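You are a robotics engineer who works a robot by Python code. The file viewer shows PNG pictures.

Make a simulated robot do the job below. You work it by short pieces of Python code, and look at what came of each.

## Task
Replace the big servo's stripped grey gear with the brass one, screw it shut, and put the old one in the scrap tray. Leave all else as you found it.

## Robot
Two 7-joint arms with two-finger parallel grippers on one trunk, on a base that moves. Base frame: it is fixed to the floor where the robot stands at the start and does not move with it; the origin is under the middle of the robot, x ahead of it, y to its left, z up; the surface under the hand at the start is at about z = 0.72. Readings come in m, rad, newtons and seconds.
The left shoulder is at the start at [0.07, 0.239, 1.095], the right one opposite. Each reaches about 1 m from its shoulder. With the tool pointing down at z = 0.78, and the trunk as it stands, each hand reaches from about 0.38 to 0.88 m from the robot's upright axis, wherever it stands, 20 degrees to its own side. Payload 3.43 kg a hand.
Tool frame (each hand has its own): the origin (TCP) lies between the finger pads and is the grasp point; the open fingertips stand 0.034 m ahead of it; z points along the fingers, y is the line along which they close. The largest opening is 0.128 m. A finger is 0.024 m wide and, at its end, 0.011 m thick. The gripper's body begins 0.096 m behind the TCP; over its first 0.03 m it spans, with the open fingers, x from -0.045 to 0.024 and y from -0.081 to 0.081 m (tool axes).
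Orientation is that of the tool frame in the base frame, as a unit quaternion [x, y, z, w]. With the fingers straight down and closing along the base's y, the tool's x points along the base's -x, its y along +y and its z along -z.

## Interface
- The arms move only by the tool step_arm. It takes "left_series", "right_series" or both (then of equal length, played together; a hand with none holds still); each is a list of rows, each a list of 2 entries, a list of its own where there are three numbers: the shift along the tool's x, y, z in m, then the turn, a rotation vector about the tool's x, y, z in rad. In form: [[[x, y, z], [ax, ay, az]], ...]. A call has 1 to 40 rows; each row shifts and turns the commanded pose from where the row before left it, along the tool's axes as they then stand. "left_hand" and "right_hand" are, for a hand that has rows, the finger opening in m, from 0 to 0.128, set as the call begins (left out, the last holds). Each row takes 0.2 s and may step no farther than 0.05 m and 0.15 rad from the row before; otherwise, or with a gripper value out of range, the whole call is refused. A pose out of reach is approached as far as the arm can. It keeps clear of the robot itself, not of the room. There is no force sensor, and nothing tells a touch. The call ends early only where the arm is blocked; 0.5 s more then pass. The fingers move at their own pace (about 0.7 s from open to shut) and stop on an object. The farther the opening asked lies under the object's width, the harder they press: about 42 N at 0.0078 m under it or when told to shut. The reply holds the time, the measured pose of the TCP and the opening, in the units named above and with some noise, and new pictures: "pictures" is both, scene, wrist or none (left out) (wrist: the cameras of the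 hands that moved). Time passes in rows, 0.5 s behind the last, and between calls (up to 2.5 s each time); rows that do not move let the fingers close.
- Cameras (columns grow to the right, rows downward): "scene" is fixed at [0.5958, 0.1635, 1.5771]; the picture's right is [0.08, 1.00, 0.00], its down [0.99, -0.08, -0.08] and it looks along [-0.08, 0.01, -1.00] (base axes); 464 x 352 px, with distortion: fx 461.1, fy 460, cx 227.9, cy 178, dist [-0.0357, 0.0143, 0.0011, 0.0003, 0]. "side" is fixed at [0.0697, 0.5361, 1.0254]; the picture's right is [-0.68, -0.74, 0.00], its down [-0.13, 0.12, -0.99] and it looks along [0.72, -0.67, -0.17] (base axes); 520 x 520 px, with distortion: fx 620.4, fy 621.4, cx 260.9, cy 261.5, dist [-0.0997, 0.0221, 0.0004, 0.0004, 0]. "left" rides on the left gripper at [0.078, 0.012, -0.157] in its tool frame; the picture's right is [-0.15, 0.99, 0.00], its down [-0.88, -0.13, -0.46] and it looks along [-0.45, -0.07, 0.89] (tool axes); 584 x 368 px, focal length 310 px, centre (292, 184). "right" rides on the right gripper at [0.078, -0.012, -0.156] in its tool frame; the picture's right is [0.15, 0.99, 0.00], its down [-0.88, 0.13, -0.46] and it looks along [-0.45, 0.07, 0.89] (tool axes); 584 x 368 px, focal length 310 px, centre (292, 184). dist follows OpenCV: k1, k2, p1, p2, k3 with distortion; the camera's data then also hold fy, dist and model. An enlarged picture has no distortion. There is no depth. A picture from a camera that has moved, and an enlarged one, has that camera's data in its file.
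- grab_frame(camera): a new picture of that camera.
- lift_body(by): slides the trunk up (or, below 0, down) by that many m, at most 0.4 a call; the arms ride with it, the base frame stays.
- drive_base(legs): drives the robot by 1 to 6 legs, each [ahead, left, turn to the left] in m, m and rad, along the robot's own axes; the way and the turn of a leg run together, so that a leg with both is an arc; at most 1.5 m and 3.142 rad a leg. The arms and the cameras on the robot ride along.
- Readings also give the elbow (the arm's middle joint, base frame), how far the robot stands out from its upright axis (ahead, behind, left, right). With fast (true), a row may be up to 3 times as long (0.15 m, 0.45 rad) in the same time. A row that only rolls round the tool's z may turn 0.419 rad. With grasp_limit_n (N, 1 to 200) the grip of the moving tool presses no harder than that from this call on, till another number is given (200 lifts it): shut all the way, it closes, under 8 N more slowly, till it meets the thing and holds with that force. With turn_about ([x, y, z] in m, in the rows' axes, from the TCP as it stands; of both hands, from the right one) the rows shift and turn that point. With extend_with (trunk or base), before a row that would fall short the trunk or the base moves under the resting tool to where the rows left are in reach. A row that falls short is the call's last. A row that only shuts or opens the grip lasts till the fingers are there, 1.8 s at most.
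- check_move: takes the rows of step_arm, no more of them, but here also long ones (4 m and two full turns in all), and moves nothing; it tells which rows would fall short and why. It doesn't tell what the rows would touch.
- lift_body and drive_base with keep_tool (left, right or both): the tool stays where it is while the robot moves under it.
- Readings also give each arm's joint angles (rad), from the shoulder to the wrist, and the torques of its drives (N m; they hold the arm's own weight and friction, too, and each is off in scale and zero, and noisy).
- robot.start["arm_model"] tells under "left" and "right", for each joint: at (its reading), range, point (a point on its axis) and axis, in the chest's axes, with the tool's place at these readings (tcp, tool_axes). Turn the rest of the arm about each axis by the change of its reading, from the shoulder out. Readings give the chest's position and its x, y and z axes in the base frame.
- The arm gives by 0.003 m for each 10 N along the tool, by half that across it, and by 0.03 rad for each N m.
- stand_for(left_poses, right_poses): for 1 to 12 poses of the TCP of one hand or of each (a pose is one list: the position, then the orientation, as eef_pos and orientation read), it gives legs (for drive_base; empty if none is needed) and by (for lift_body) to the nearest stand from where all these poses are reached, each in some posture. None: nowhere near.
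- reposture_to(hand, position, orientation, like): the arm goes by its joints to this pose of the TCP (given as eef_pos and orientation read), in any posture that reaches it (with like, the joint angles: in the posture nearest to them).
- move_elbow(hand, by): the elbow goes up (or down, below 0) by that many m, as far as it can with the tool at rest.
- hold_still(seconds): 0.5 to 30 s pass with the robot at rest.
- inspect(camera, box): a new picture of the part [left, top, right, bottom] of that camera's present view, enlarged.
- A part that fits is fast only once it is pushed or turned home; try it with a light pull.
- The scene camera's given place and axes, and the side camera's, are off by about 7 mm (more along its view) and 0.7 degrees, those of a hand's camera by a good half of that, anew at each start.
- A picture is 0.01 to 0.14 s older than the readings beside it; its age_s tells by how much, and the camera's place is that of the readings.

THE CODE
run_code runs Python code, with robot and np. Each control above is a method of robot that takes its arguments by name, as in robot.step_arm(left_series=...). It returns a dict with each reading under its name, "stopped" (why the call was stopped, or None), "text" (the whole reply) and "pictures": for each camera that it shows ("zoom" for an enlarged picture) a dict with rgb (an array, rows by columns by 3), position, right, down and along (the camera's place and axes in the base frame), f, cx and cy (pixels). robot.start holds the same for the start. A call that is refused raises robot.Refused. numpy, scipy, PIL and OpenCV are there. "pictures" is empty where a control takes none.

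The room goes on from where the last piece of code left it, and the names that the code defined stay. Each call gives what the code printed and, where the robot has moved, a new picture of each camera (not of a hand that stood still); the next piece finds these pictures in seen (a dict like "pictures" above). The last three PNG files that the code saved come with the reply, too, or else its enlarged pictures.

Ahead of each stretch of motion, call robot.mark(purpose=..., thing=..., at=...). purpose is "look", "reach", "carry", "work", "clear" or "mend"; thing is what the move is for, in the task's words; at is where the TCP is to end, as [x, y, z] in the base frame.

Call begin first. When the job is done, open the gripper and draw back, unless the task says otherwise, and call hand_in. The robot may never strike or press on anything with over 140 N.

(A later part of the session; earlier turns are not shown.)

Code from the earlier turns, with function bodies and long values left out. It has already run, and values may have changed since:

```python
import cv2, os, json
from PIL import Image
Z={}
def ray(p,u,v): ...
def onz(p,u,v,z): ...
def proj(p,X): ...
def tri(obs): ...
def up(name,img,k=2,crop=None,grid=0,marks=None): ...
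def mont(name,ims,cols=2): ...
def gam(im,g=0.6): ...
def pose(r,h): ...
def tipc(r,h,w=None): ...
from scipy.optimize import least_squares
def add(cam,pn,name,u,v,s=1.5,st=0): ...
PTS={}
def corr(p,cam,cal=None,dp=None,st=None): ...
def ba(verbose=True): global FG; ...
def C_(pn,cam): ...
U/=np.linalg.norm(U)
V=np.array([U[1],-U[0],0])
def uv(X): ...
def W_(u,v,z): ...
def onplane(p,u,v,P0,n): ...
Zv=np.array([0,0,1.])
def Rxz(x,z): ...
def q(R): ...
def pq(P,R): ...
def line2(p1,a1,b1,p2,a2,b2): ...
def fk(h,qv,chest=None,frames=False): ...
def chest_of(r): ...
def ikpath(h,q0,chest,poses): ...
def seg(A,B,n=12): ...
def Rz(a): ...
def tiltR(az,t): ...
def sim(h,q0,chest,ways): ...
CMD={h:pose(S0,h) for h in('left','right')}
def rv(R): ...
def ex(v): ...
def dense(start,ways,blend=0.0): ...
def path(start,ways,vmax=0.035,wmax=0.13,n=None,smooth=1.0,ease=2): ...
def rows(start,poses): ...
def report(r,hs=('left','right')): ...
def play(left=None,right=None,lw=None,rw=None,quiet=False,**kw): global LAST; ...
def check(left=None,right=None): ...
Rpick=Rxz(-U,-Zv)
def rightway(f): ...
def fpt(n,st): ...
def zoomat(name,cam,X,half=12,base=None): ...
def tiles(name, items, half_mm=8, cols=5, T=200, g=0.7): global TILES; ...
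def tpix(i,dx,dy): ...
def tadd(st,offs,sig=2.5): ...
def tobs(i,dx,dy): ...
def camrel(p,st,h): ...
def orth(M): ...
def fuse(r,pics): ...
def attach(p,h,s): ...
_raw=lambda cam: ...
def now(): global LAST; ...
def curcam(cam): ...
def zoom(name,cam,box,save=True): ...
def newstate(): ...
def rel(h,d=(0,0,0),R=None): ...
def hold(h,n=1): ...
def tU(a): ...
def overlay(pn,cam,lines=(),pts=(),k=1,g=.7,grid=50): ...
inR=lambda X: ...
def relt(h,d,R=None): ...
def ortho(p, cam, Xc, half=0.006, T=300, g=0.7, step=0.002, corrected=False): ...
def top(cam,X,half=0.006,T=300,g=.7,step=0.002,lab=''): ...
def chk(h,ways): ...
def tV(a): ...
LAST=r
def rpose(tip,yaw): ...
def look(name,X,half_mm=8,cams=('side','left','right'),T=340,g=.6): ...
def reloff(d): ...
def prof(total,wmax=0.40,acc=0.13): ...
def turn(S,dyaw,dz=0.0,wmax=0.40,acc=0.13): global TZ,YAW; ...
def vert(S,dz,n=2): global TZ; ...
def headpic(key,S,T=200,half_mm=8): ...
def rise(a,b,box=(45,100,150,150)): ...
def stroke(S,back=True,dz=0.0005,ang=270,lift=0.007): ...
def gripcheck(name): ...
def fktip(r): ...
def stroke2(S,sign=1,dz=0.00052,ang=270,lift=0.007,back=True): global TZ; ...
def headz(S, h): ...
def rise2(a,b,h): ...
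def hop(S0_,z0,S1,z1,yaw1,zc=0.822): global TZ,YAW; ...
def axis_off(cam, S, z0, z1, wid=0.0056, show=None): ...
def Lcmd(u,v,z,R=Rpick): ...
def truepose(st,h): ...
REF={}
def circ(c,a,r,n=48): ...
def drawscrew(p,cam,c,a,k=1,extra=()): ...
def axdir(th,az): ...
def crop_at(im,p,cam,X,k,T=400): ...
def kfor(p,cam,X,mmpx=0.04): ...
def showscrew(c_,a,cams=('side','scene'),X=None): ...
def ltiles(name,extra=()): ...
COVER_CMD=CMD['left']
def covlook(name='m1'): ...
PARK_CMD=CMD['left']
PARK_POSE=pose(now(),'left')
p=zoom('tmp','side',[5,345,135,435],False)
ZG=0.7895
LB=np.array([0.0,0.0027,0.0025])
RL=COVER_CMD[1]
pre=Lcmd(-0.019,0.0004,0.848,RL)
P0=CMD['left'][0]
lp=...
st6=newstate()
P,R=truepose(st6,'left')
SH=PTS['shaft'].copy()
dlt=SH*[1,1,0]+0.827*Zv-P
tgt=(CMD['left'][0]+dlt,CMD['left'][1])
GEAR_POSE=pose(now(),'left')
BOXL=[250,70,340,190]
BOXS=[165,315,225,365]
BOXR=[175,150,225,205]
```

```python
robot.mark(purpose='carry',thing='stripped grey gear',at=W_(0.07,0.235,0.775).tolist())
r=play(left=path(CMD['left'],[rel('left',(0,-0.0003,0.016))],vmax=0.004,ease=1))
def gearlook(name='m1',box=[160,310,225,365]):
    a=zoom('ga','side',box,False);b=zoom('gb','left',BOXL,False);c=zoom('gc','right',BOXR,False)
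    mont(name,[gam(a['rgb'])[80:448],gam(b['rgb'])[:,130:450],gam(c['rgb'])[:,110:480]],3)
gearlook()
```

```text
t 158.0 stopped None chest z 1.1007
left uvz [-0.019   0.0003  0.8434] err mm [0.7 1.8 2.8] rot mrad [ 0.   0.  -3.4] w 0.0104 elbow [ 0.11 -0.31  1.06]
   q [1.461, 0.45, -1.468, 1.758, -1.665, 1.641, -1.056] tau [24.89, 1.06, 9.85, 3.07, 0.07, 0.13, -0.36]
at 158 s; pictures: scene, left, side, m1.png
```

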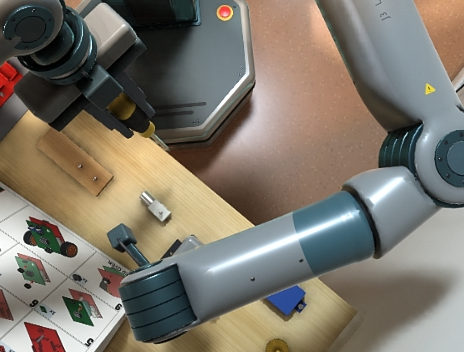

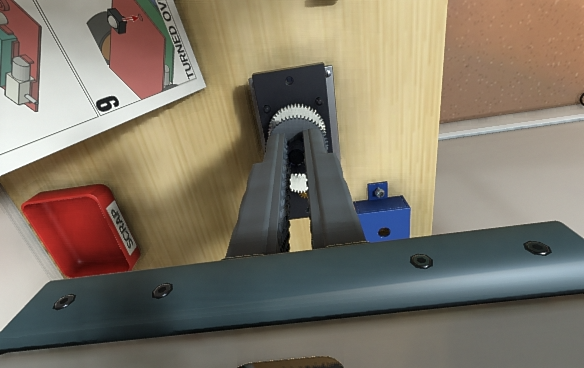

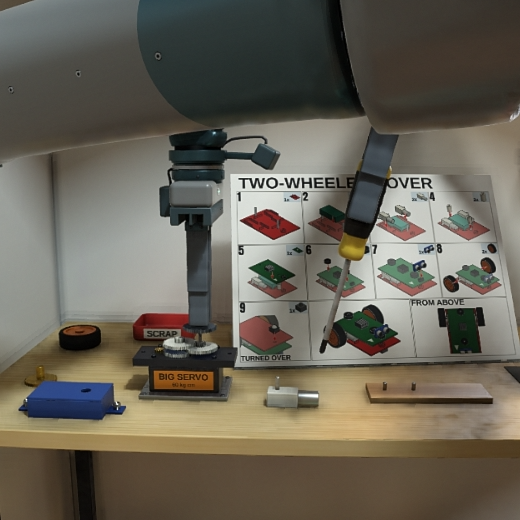

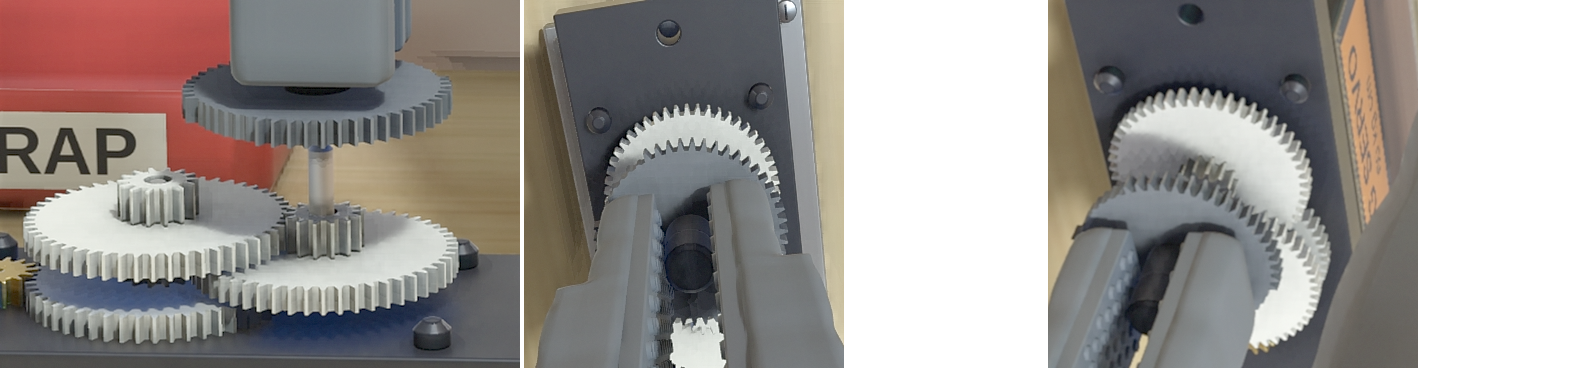

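```python
REF['gS16']=Z['ga'];REF['gL16']=Z['gb'];REF['gR16']=Z['gc'];GEAR16=(CMD['left'],pose(now(),'left'),list(LAST['left_joint angles']))
im=top('left',W_(0.07,0.238,0.745),half=0.07,T=420,step=0.01);Image.fromarray(im).save('m1.png')
GZ=0.0418
def traypose(t,az=-0.35,u=0.073,v=0.232):
    R=tiltR(az,t);c=W_(u,v,0.7245+0.0215*np.sin(t));return (c-R[:,2]*GZ-(LB[0]*U+LB[1]*V+LB[2]*Zv),R)
for t in (0.15,0.25,0.35,0.45):
    tp=traypose(t);print(t,end=' ');chk('left',[rel('left',(0,0,0.03)),(tp[0]+0.06*Zv,tp[1]),tp])
BR=PTS['brass'].copy()
chk('left',[rel('left',(0,0,0.03)),Lcmd(0.2,0.016,0.8,RL),Lcmd(0.2,0.016,0.762,RL)])
```

```text
0.15 left every row is in reach
0.25 left every row is in reach
0.35 left every row is in reach
0.45 left every row is in reach
left every row is in reach
at 158 s; pictures: scene, side, m1.png
```

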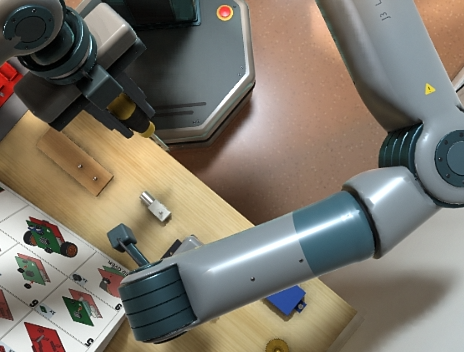

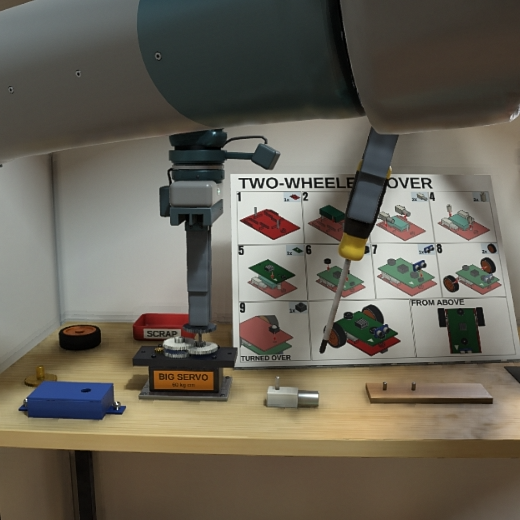

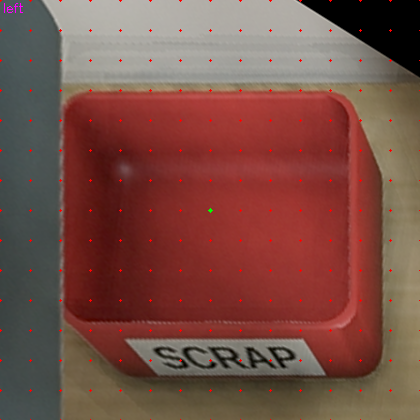

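```python
tp=traypose(0.27,u=0.072,v=0.236)
ways=[rel('left',(0,0,0.03)),(tp[0]*[1,1,0]+0.83*Zv-0.015*V,tp[1]),(tp[0]+0.012*Zv,tp[1])]
lp=path(CMD['left'],ways,vmax=0.025,wmax=0.12,smooth=1.2)+path(ways[-1],[tp],vmax=0.006,ease=1)
print([(uv(p)).round(3).tolist() for p,_ in lp[:6]]);check(lp)
r=play(left=lp)
a=zoom('tmp','left',[220,60,370,190],False);b=zoom('tmp2','side',[120,290,215,365],False)
mont('m1',[gam(a['rgb']),gam(b['rgb'])[60:428]],2)
```

```text
[[-0.02, -0.002, 0.846], [-0.019, -0.0, 0.862], [-0.014, 0.013, 0.868], [-0.006, 0.033, 0.864], [0.003, 0.053, 0.86], [0.011, 0.073, 0.856]]
every row is in reach
t 162.7 stopped None chest z 1.1012
left uvz [0.0667 0.2266 0.7695] err mm [-0.6  3.4  1.5] rot mrad [ 2.3 -5.6 -2.7] w 0.0104 elbow [ 0.01 -0.17  1.04]
   q [1.417, 0.04, -1.55, 0.843, -1.826, 1.232, -2.66] tau [30.71, 0.11, 7.42, 2.78, -0.17, -0.14, -0.41]
at 163 s; pictures: scene, left, side, m1.png
```

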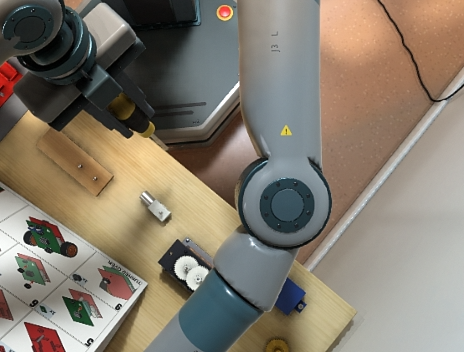

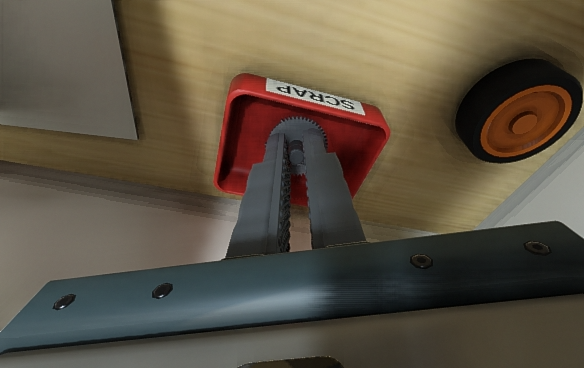

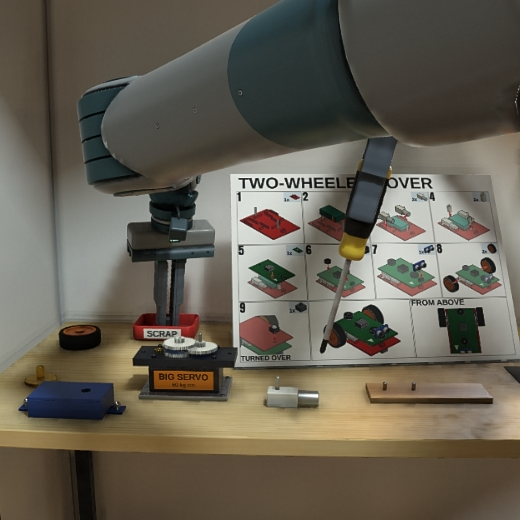

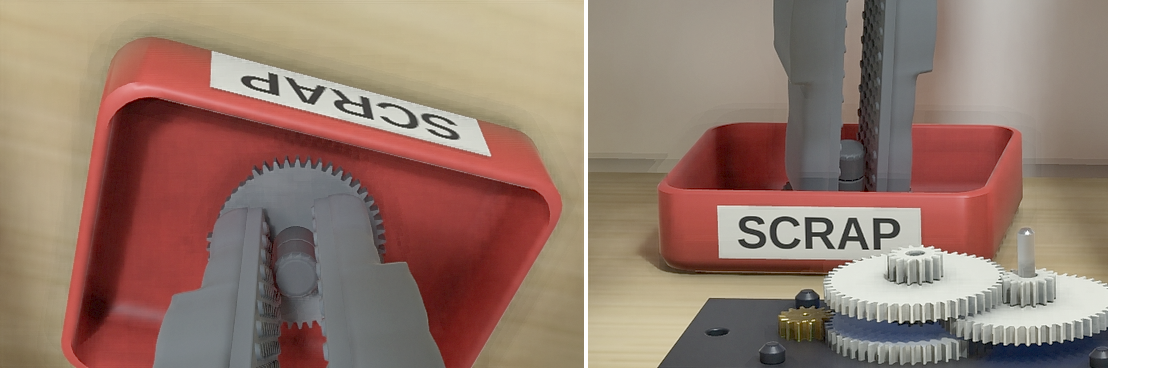

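```python
pre=Lcmd(0.2001,0.0163,0.783,RL)
robot.mark(purpose='reach',thing='brass gear',at=W_(0.2001,0.0163,0.7625).tolist())
ways=[rel('left',(-0.002,-0.006,0.05)),(pre[0]+0.03*Zv,RL),pre]
lp=hold('left',3)+path(CMD['left'],ways,vmax=0.028,wmax=0.12,smooth=1.2)
check(lp)
r=play(left=lp,lw=0.03)
st7=newstate()
tiles('m1',[('left','brass'),('side','brass'),('side',('F','left',1,1)),('side',('F','left',1,-1)),('right',('F','left',1,-1))],cols=5)
ims=[top('left',BR*[1,1,0]+Zv*0.7245,half=0.025,T=500,step=0.005),top('scene',W_(-0.006,0.0004,ZG),half=0.025,T=500,step=0.005)]
mont('m2',ims,2)
```

```text
every row is in reach
t 167.1 stopped None chest z 1.0996
left uvz [0.2006 0.0159 0.7835] err mm [0.5 2.3 3. ] rot mrad [-0.3 -4.5  1.1] w 0.0301 elbow [ 0.11 -0.32  1.04]
   q [1.428, 0.454, -1.503, 1.087, -1.693, 1.511, -1.721] tau [28.66, 2.25, 7.91, 3.7, -0.18, 0.08, -0.37]
at 167 s; pictures: scene, left, side, m1.png, m2.png
```

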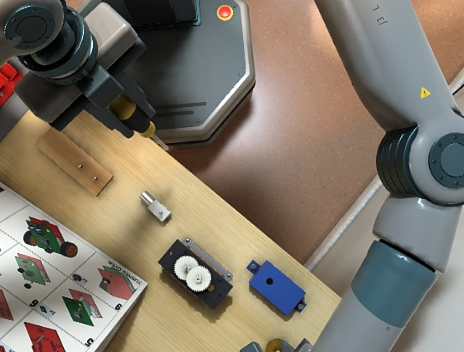

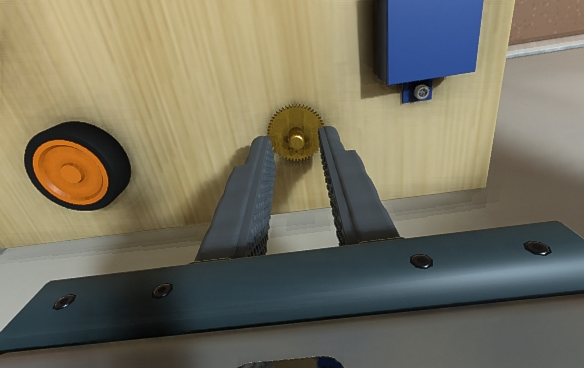

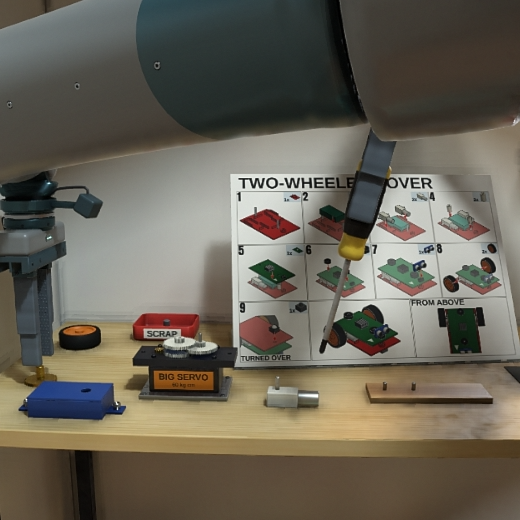

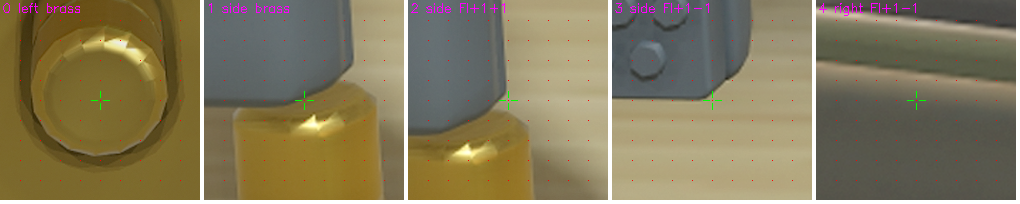

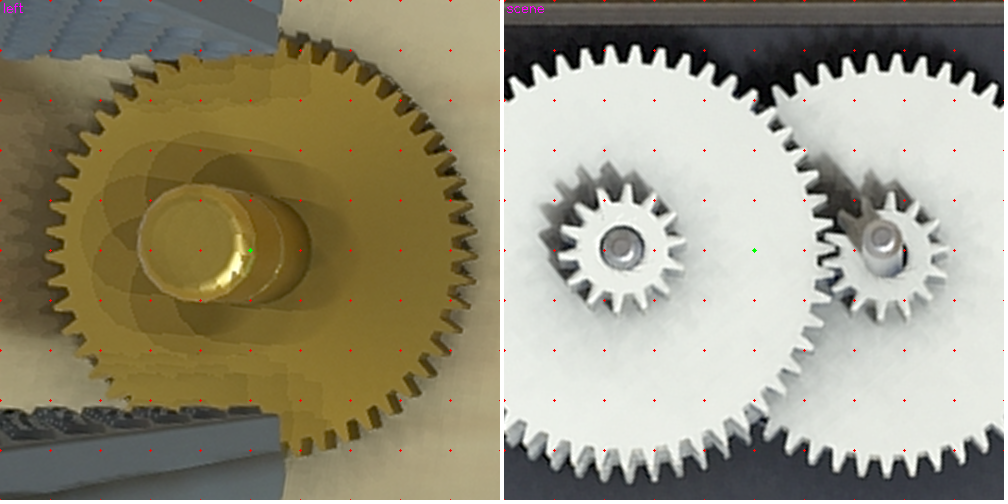

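```python
def phase(im,c,r0,r1,Ns,arc=None):
    g=im.astype(float).mean(2);th=np.linspace(0,2*np.pi,2000,endpoint=False);rr=np.linspace(r0,r1,8)
    mx=(c[0]+np.outer(rr,np.cos(th))).astype(np.float32);my=(c[1]-np.outer(rr,np.sin(th))).astype(np.float32)
    s=cv2.remap(g.astype(np.float32),mx,my,cv2.INTER_LINEAR).mean(0)
    w=np.ones_like(th) if arc is None else np.clip(1-np.abs((np.degrees(th)-arc[0]+180)%360-180)/arc[1],0,1)
    s=s-(s*w).sum()/w.sum();c_={N:(s*w*np.exp(1j*N*th)).sum()/w.sum() for N in Ns};N=max(c_,key=lambda n:abs(c_[n]))
    return N,round(np.degrees(np.angle(c_[N]))/N,2),round(abs(c_[N]),1)
print('pinion (bright teeth, angle from -U, ccw)',phase(ims[1],(118,248),54,60,range(10,18),(180,120)),phase(ims[1],(118,248),54,60,[14],(0,90)))
print('brass',phase(ims[0],(258,247),203,209,range(44,60),(0,70)),phase(ims[0],(258,247),203,209,[52],(180,35)))
tadd(st7,{0:(0,-4),1:(2,4),2:(-3,-4),3:(-3,-2)})
ba(False);P,R=truepose(st7,'left');BR=PTS['brass'].copy();print(uv(P),uv(BR),rv(R@Rpick.T)*1000)
PIN=tri([(C_('tmp2','side'),438,229+60),(corr(curcam('scene'),'scene'),*proj(corr(curcam('scene'),'scene'),W_(-0.006-0.0129,0.0004+0.0015,ZG)))]);print('pin top',uv(PIN[0]),PIN[1])
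dlt=BR*[1,1,0]+(BR[2]+0.0207)*Zv-P+0.0002*U-0.0004*V
tgt=(CMD['left'][0]+dlt,CMD['left'][1])
r=play(left=path(CMD['left'],[(tgt[0]+Zv*0.012,tgt[1]),tgt],vmax=0.010),quiet=True)
r=play(left=hold('left'),lw=0.0,grasp_limit_n=30)
BRASS_POSE=pose(now(),'left');print(uv(BRASS_POSE[0]),rv(BRASS_POSE[1]@Rpick.T))
b=zoom('bl','left',BOXL,False)
mont('m1',[up(None,gam(REF['gL16']['rgb'])[100:,170:420],2,grid=50),up(None,gam(b['rgb'])[100:,170:420],2,grid=50)],2)
```

```text
pinion (bright teeth, angle from -U, ccw) (14, np.float64(8.69), np.float64(45.6)) (14, np.float64(7.46), np.float64(22.9))
brass (51, np.float64(-2.69), np.float64(12.5)) (52, np.float64(2.52), np.float64(13.0))
[0.2011 0.0166 0.784 ] [0.2001 0.0163 0.7415] [ 0.4317 -3.8601  4.3785]
pin top [-0.0188  0.001   0.7957] [0.00015658184346881702, 0.0001565818434687308]
t 169.3 stopped None chest z 1.0996
left uvz [0.2001 0.0157 0.7604] err mm [0.8 2.9 1.7] rot mrad [ 0.   0.  -3.4] w 0.01 elbow [ 0.11 -0.31  1.03]
   q [1.398, 0.447, -1.51, 1.07, -1.705, 1.48, -1.73] tau [28.32, 1.36, 7.92, 3.85, 0.03, 0.11, -0.43]
[0.2001 0.0163 0.7607] [-0.0007  0.0007  0.0018]
at 169 s; pictures: scene, left, side, m1.png
```

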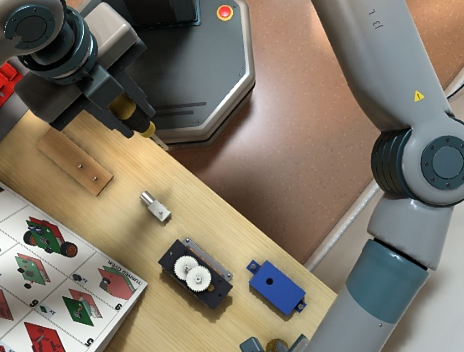

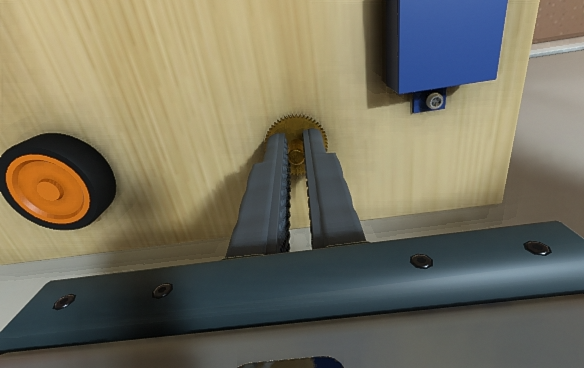

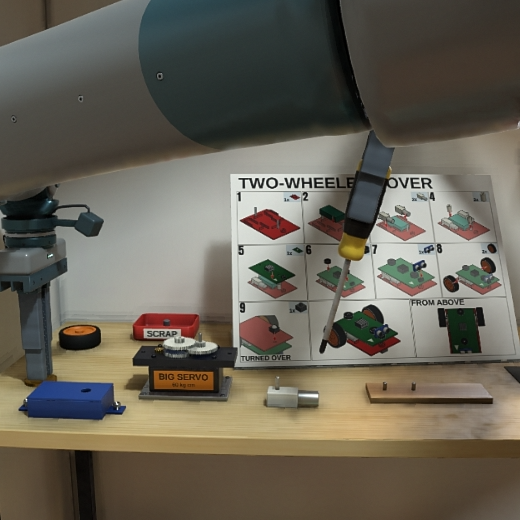

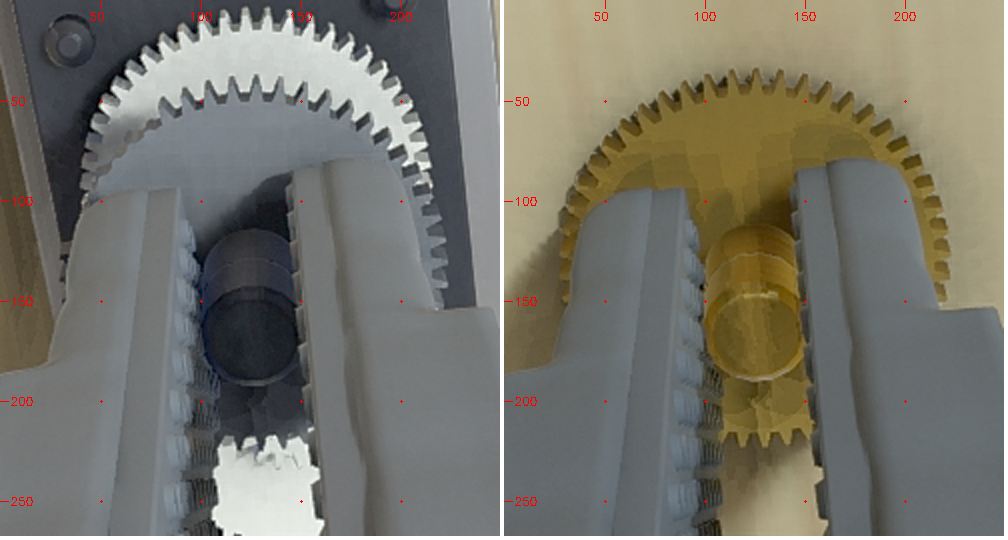

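```python
pre=(GEAR16[0][0]-0.0022*Zv+0.0005*U,Rz(np.radians(-1.5))@RL)
robot.mark(purpose='carry',thing='brass gear',at=W_(-0.019,0.0005,0.826).tolist())
P0=CMD['left'][0]
ways=[(P0+0.03*Zv,RL),(P0*[1,1,0]+0.855*Zv-0.04*U,RL),(pre[0]*[1,1,0]+0.857*Zv,pre[1]),pre]
lp=path(CMD['left'],ways,vmax=0.022,smooth=1.0,ease=2.5)
r=play(left=lp)
def inslook(name='m1'):
    a=zoom('ga','side',[180,315,220,355],False);b=zoom('gb','left',BOXL,False);c=zoom('gc','right',BOXR,False)
    mont(name,[up(None,gam(a['rgb']),1.5,grid=50),up(None,gam(b['rgb'])[60:,170:420],2.5,grid=50)],2)
inslook()
```

```text
t 173.2 stopped None chest z 1.0996
left uvz [-0.0194  0.001   0.8402] err mm [-0.2  2.5  1.8] rot mrad [-1.1 -2.6 -0.6] w 0.0099 elbow [ 0.11 -0.31  1.06]
   q [1.466, 0.452, -1.482, 1.756, -1.66, 1.625, -1.082] tau [25.29, 2.14, 10.12, 3.33, -0.04, 0.05, -0.4]
at 173 s; pictures: scene, left, side, m1.png
```

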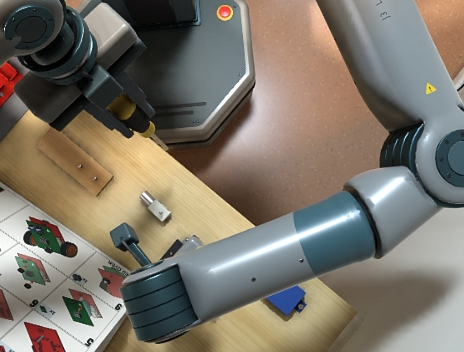

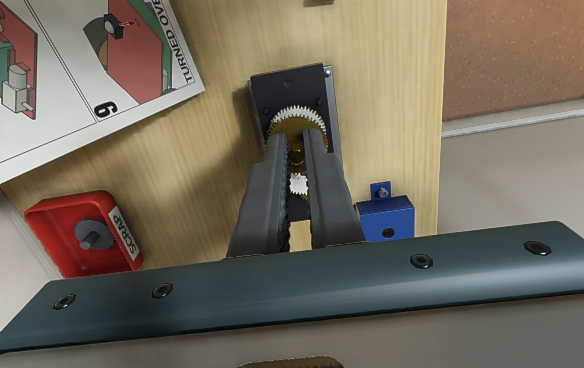

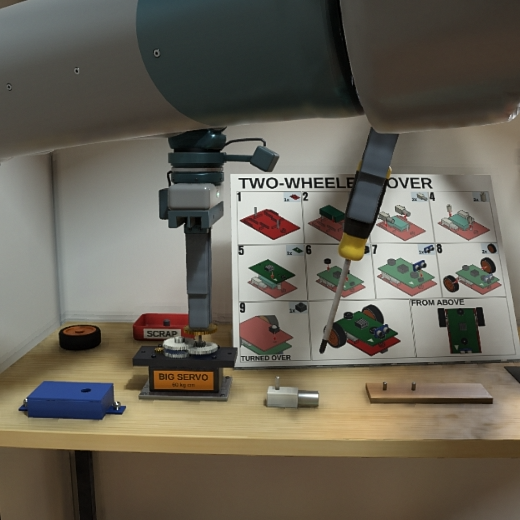

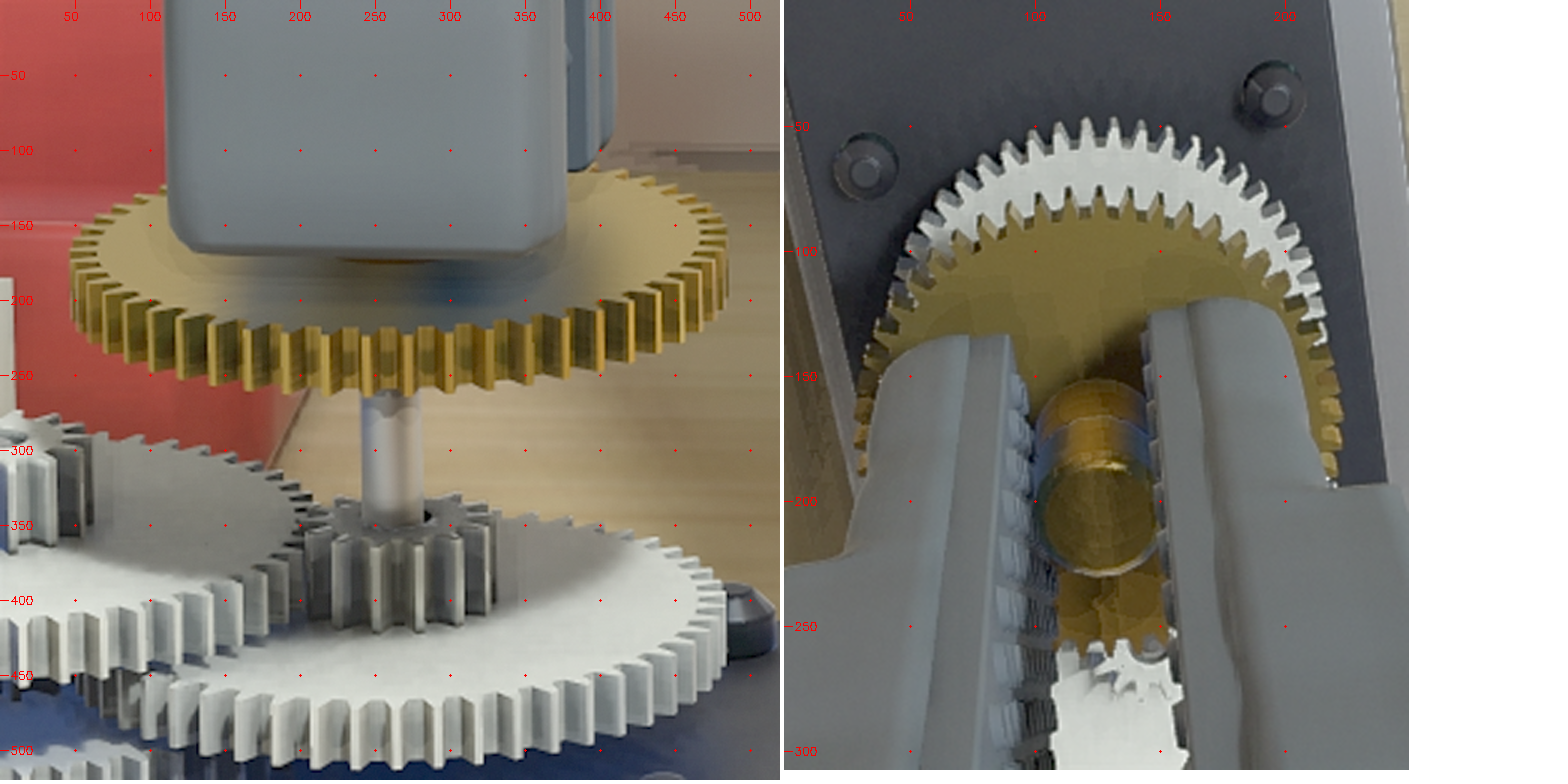

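```python
st8=newstate()
tiles('m1',[('left',n) for n in ['base1','fl1','fl4']]+[('side',('F','left',1,-1)),('right','fl1')],cols=5)
Pl,Rl=pose(now(),'left');zt=Pl[2]-0.0365;Cc=SH*[1,1,0]+Zv*zt
im=top('left',Cc,half=0.025,T=500,step=0.005);imr=top('right',Cc,half=0.025,T=500,step=0.005)
def ring(im,c,r,col=(0,255,0)):
    im=im.copy()
    for a in np.arange(0,360,3): im[int(round(c[1]-r*np.sin(np.radians(a)))),int(round(c[0]+r*np.cos(np.radians(a))))]=col
    return im
mont('m2',[ring(im,(250,250),216),ring(imr,(250,250),216)],2)
def fitbrass(im):
    hsv=cv2.cvtColor(im,cv2.COLOR_RGB2HSV);m=((hsv[...,1]>70)&(hsv[...,0]>12)&(hsv[...,0]<32)).astype(np.uint8)
    n,l,stt,_=cv2.connectedComponentsWithStats(m);pts=np.argwhere(np.isin(l,[i for i in range(1,n) if stt[i,4]>2500]))[:,::-1]
    rr=np.hypot(*(pts-250).T);pts=pts[rr<232];h=cv2.convexHull(pts.astype(np.int32))[:,0].astype(float)
    h=h[np.hypot(*(h-250).T)>200];s=least_squares(lambda x:np.hypot(*(h-x[:2]).T)-x[2],[250,250,215],loss='soft_l1',f_scale=1);return s.x,len(h)
print(fitbrass(im),zt)
```

```text
(array([260.759 , 241.2516, 213.9152]), 37) 0.8038431341675611
at 173 s; pictures: m1.png, m2.png
```

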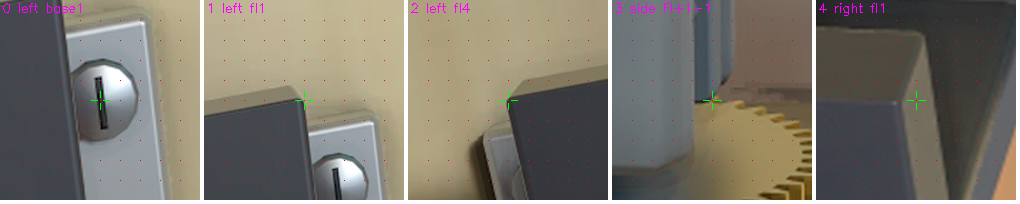

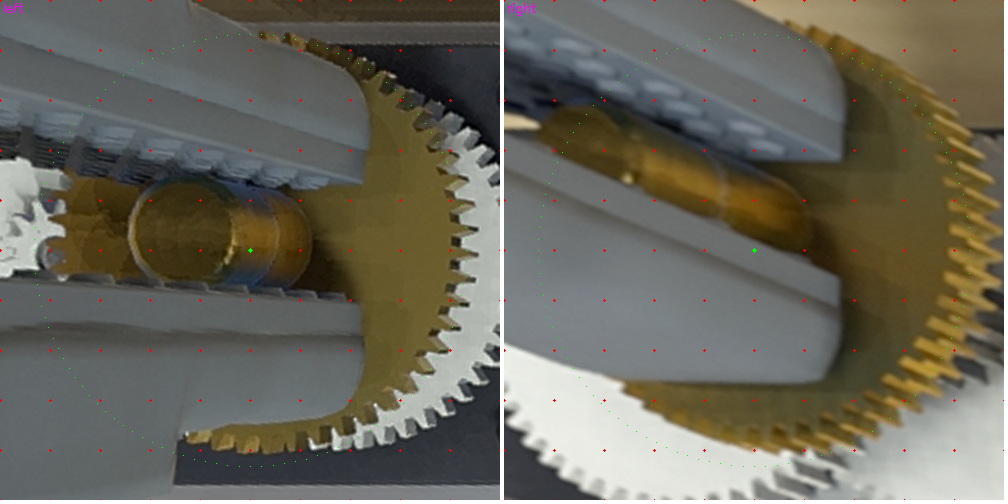

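```python
robot.mark(purpose='carry',thing='brass gear',at=W_(-0.019,0.0005,0.826).tolist())
r=play(left=path(CMD['left'],[rel('left',(0.0006,-0.0007,-0.0015)),rel('left',(0.0006,-0.0007,-0.009))],vmax=0.0025,ease=1,smooth=0))
Pl,Rl=pose(now(),'left');zt=Pl[2]-0.0365
im=top('left',SH*[1,1,0]+Zv*zt,half=0.025,T=500,step=0.005);print(fitbrass(im),zt)
a=zoom('ga','side',[180,315,220,355],False)
m1=top('left',W_(0.0017,0.0005,zt),half=0.008,T=400,step=0.002);m2=top('left',W_(0.0017,0.0005,0.7895),half=0.008,T=400,step=0.002)
mont('m1',[gam(a['rgb'])[60:460],m1,m2],3)
```

```text
t 174.4 stopped None chest z 1.0995
left uvz [-0.0176 -0.0004  0.832 ] err mm [1.1 1.8 2.6] rot mrad [-3.7 -1.5 -0.6] w 0.0099 elbow [ 0.11 -0.31  1.06]
   q [1.454, 0.456, -1.489, 1.756, -1.672, 1.614, -1.086] tau [24.95, 2.35, 9.68, 2.98, -0.1, 0.31, -0.49]
(array([249.4046, 253.5218, 213.3831]), 40) 0.7953070098634627
at 174 s; pictures: scene, left, side, m1.png
```

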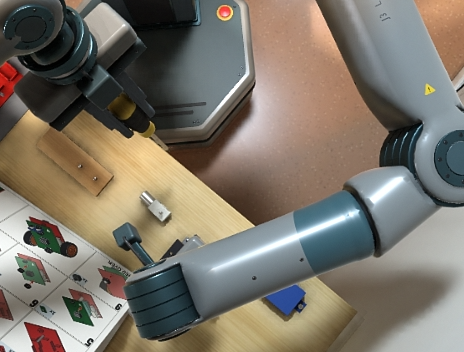

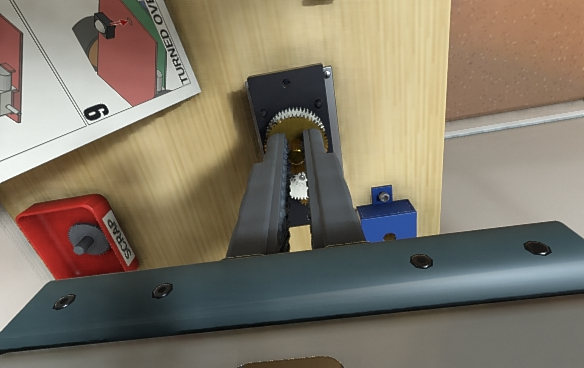

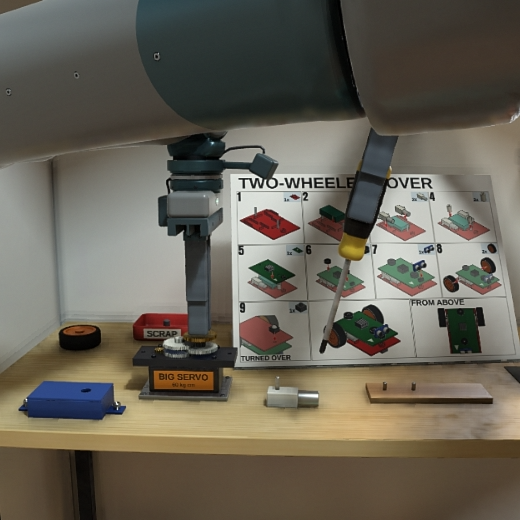

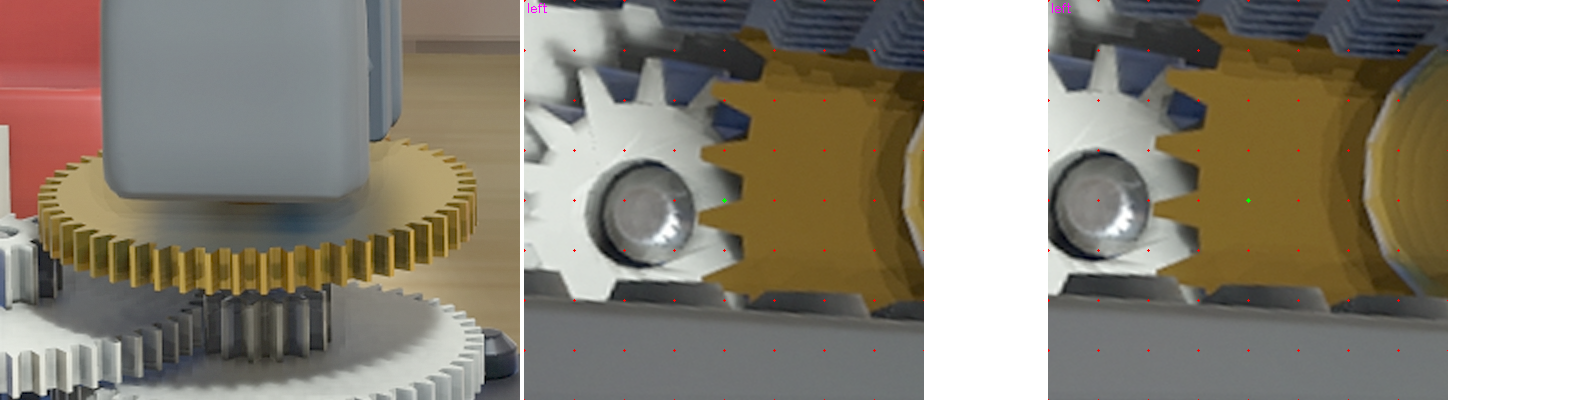

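```python
r=play(left=path(CMD['left'],[rel('left',(-0.0001,0.0002,-0.0068))],vmax=0.002,ease=1))
a=zoom('ga','side',BOXS,False)
Pl,Rl=pose(now(),'left');print(uv(Pl))
m2=top('left',W_(0.0017,0.0005,0.7895),half=0.008,T=368,step=0.002)
mont('m1',[gam(REF['gS']['rgb'])[100:468],gam(a['rgb'])[100:468],m2],3)
```

```text
t 175.5 stopped None chest z 1.0996
left uvz [-0.0196  0.0009  0.8267] err mm [-0.8  2.8  4.1] rot mrad [-1.1 -2.6 -0.6] w 0.0099 elbow [ 0.11 -0.31  1.05]
   q [1.445, 0.454, -1.494, 1.752, -1.681, 1.609, -1.087] tau [24.08, 1.53, 8.99, 2.69, -0.35, 0.2, -0.54]
[-0.0188  0.0013  0.8268]
at 175 s; pictures: scene, left, side, m1.png
```

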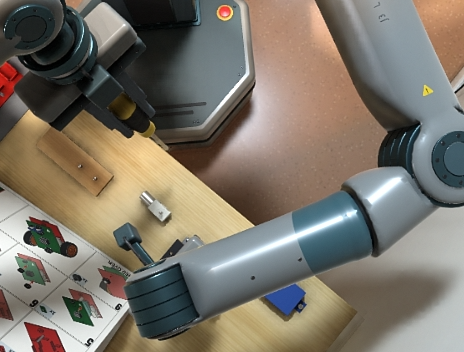

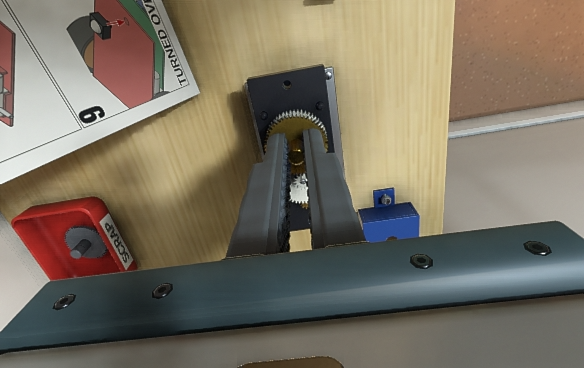

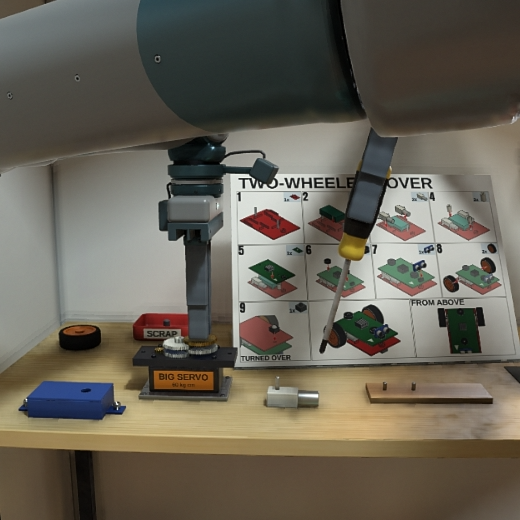

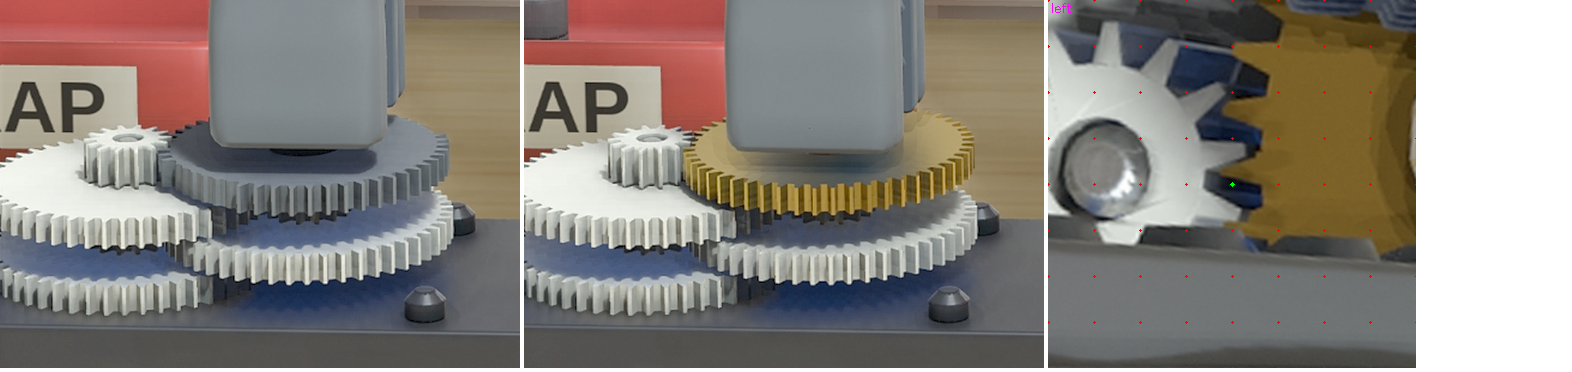

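```python
pre=(PARK_CMD[0]+0.036*Zv-0.0010*U,RL)
robot.mark(purpose='reach',thing='servo cover',at=(PARK_POSE[0]).tolist())
P0=CMD['left'][0]
ways=[(P0+0.04*Zv,CMD['left'][1]),(pre[0]*[1,1,0]+0.85*Zv,RL),pre]
r=play(left=hold('left',3)+path(CMD['left'],ways,vmax=0.028,smooth=1.0),lw=0.07)
ims=[top('scene',W_(-0.012,0.0004,ZG),half=0.028,T=560,step=0.005)]
a=zoom('tmp','side',[150,310,230,375],False)
mont('m1',[ims[0],gam(Z['gearsS']['rgb'])[100:400],top('scene',W_(0.002,0.0004,ZG),half=0.008,T=400,step=0.005),gam(a['rgb'])[100:400]],2)
CP=W_(0.1257,-0.0705,0.745)
cs={'pc%d'%i:CP+U*a*0.0438+V*b*0.0257 for i,(a,b) in enumerate([(-1,-1),(1,-1),(1,1),(-1,1)])}
tiles('m2',[('left',(k,x)) for k,x in cs.items()]+[('left','base2')],cols=5)
```

```text
t 179.3 stopped None chest z 1.0996
left uvz [ 0.1272 -0.0727  0.7941] err mm [1.4 1.2 2.6] rot mrad [ 0.   0.  -3.4] w 0.0704 elbow [ 0.14 -0.41  1.04]
   q [1.395, 0.691, -1.478, 1.628, -1.71, 1.555, -1.424] tau [24.4, 1.87, 9.73, 4.43, -0.04, 0.17, -0.38]
at 179 s; pictures: scene, left, side, m1.png, m2.png
```

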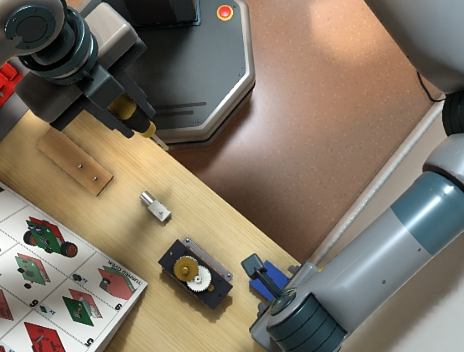

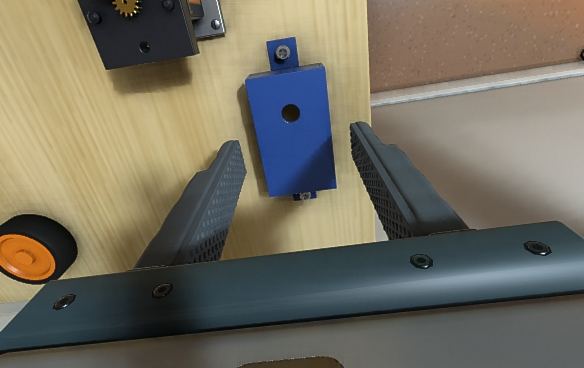

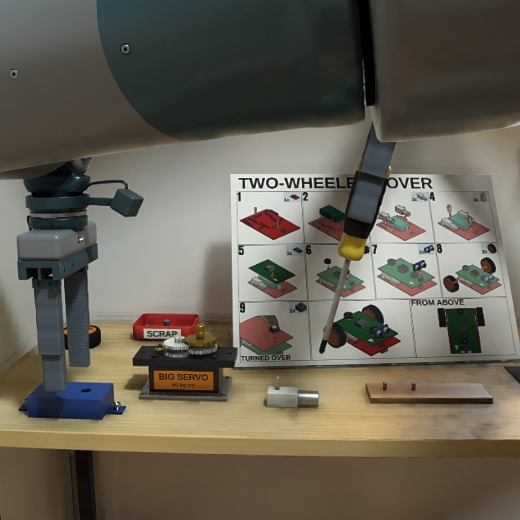

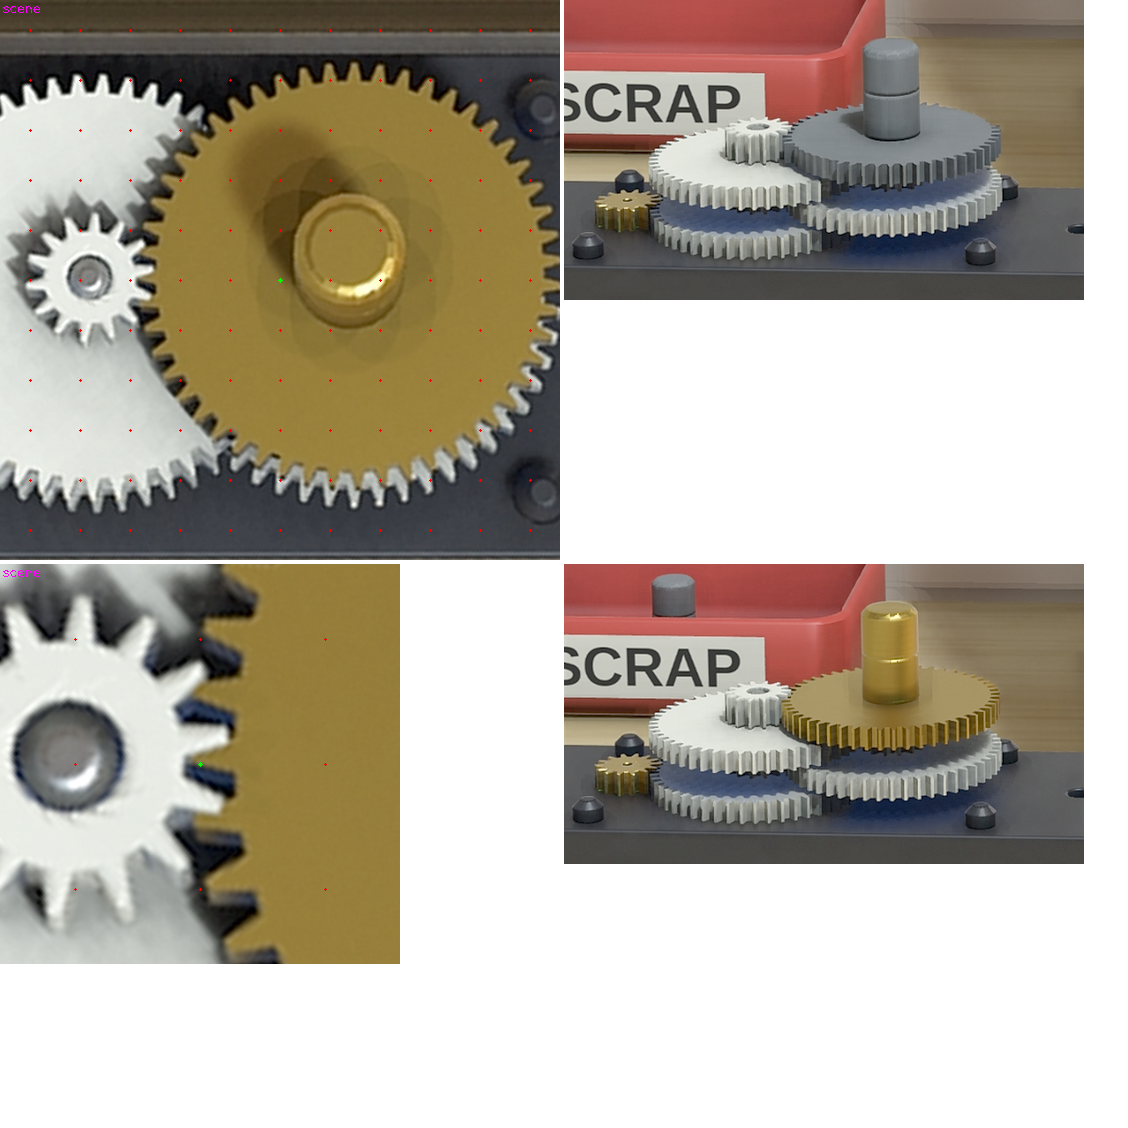

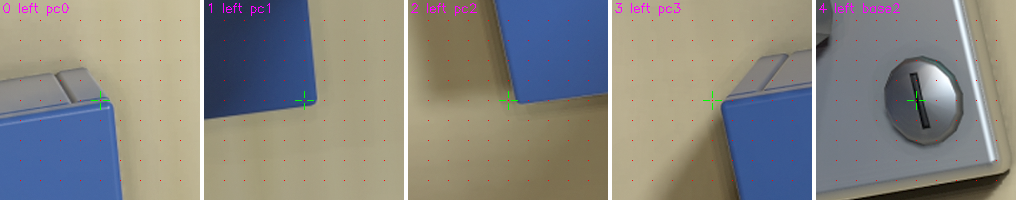

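```python
Pl,Rl=pose(now(),'left');print(uv(Pl))
dlt=W_(0.1259,-0.0713,0.7590)-Pl
tgt=(CMD['left'][0]+dlt,RL)
r=play(left=path(CMD['left'],[(tgt[0]+Zv*0.02,RL),tgt],vmax=0.018),quiet=True)
r=play(left=hold('left'),lw=0.0,grasp_limit_n=30)
G2=pose(now(),'left');print(uv(G2[0]))
REF['cov2']=zoom('c2','left',[215,20,365,240],False)
robot.mark(purpose='carry',thing='servo cover',at=W_(-0.0007,0.0004,0.8085).tolist())
P0=CMD['left'][0]
r=play(left=path(CMD['left'],[(P0+0.1*Zv,RL)],vmax=0.018),quiet=True);print(r['left_width'])
if r['left_width']>0.05:
    pre=Lcmd(-0.0007,0.0007,0.8505,RL)
    r=play(left=path(CMD['left'],[(pre[0]+0.010*Zv,RL),pre],vmax=0.018,smooth=0.7))
st9=newstate();Pl,Rl=pose(now(),'left')
CG={k:G2[1].T@(x+(-0.0008*V+0.0002*U)-G2[0]) for k,x in cs.items()}
tiles('m1',[('left',(k,Pl+Rl@x)) for k,x in CG.items()]+[('left','base1'),('left','fl1'),('left','fl4')]+[('side',(k,Pl+Rl@CG[k])) for k in('pc0','pc1')]+[('right',(k,Pl+Rl@CG[k])) for k in('pc0','pc3')]+[('right','fl1')],cols=6)
covlook('m2')
```

```text
[ 0.1278 -0.072   0.7947]
t 182.0 stopped None chest z 1.0995
left uvz [ 0.1241 -0.0713  0.757 ] err mm [0.1 1.9 1.2] rot mrad [ 3.7  1.5 -3.4] w 0.051 elbow [ 0.14 -0.41  1.03]
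   q [1.344, 0.677, -1.499, 1.607, -1.754, 1.508, -1.426] tau [24.76, 2.74, 9.44, 3.89, -0.01, 0.23, -0.37]
[ 0.1242 -0.0702  0.7576]
0.051
t 186.7 stopped None chest z 1.0925
left uvz [-0.0008 -0.0003  0.8495] err mm [-0.1  1.7  1.5] rot mrad [ 1.1  2.6 -3.4] w 0.051 elbow [ 0.12 -0.32  1.07]
   q [1.496, 0.466, -1.475, 1.723, -1.63, 1.644, -1.107] tau [24.67, 1.51, 9.81, 2.69, -0.04, 0.08, -0.4]
at 187 s; pictures: scene, left, side, m1.png, m2.png
```

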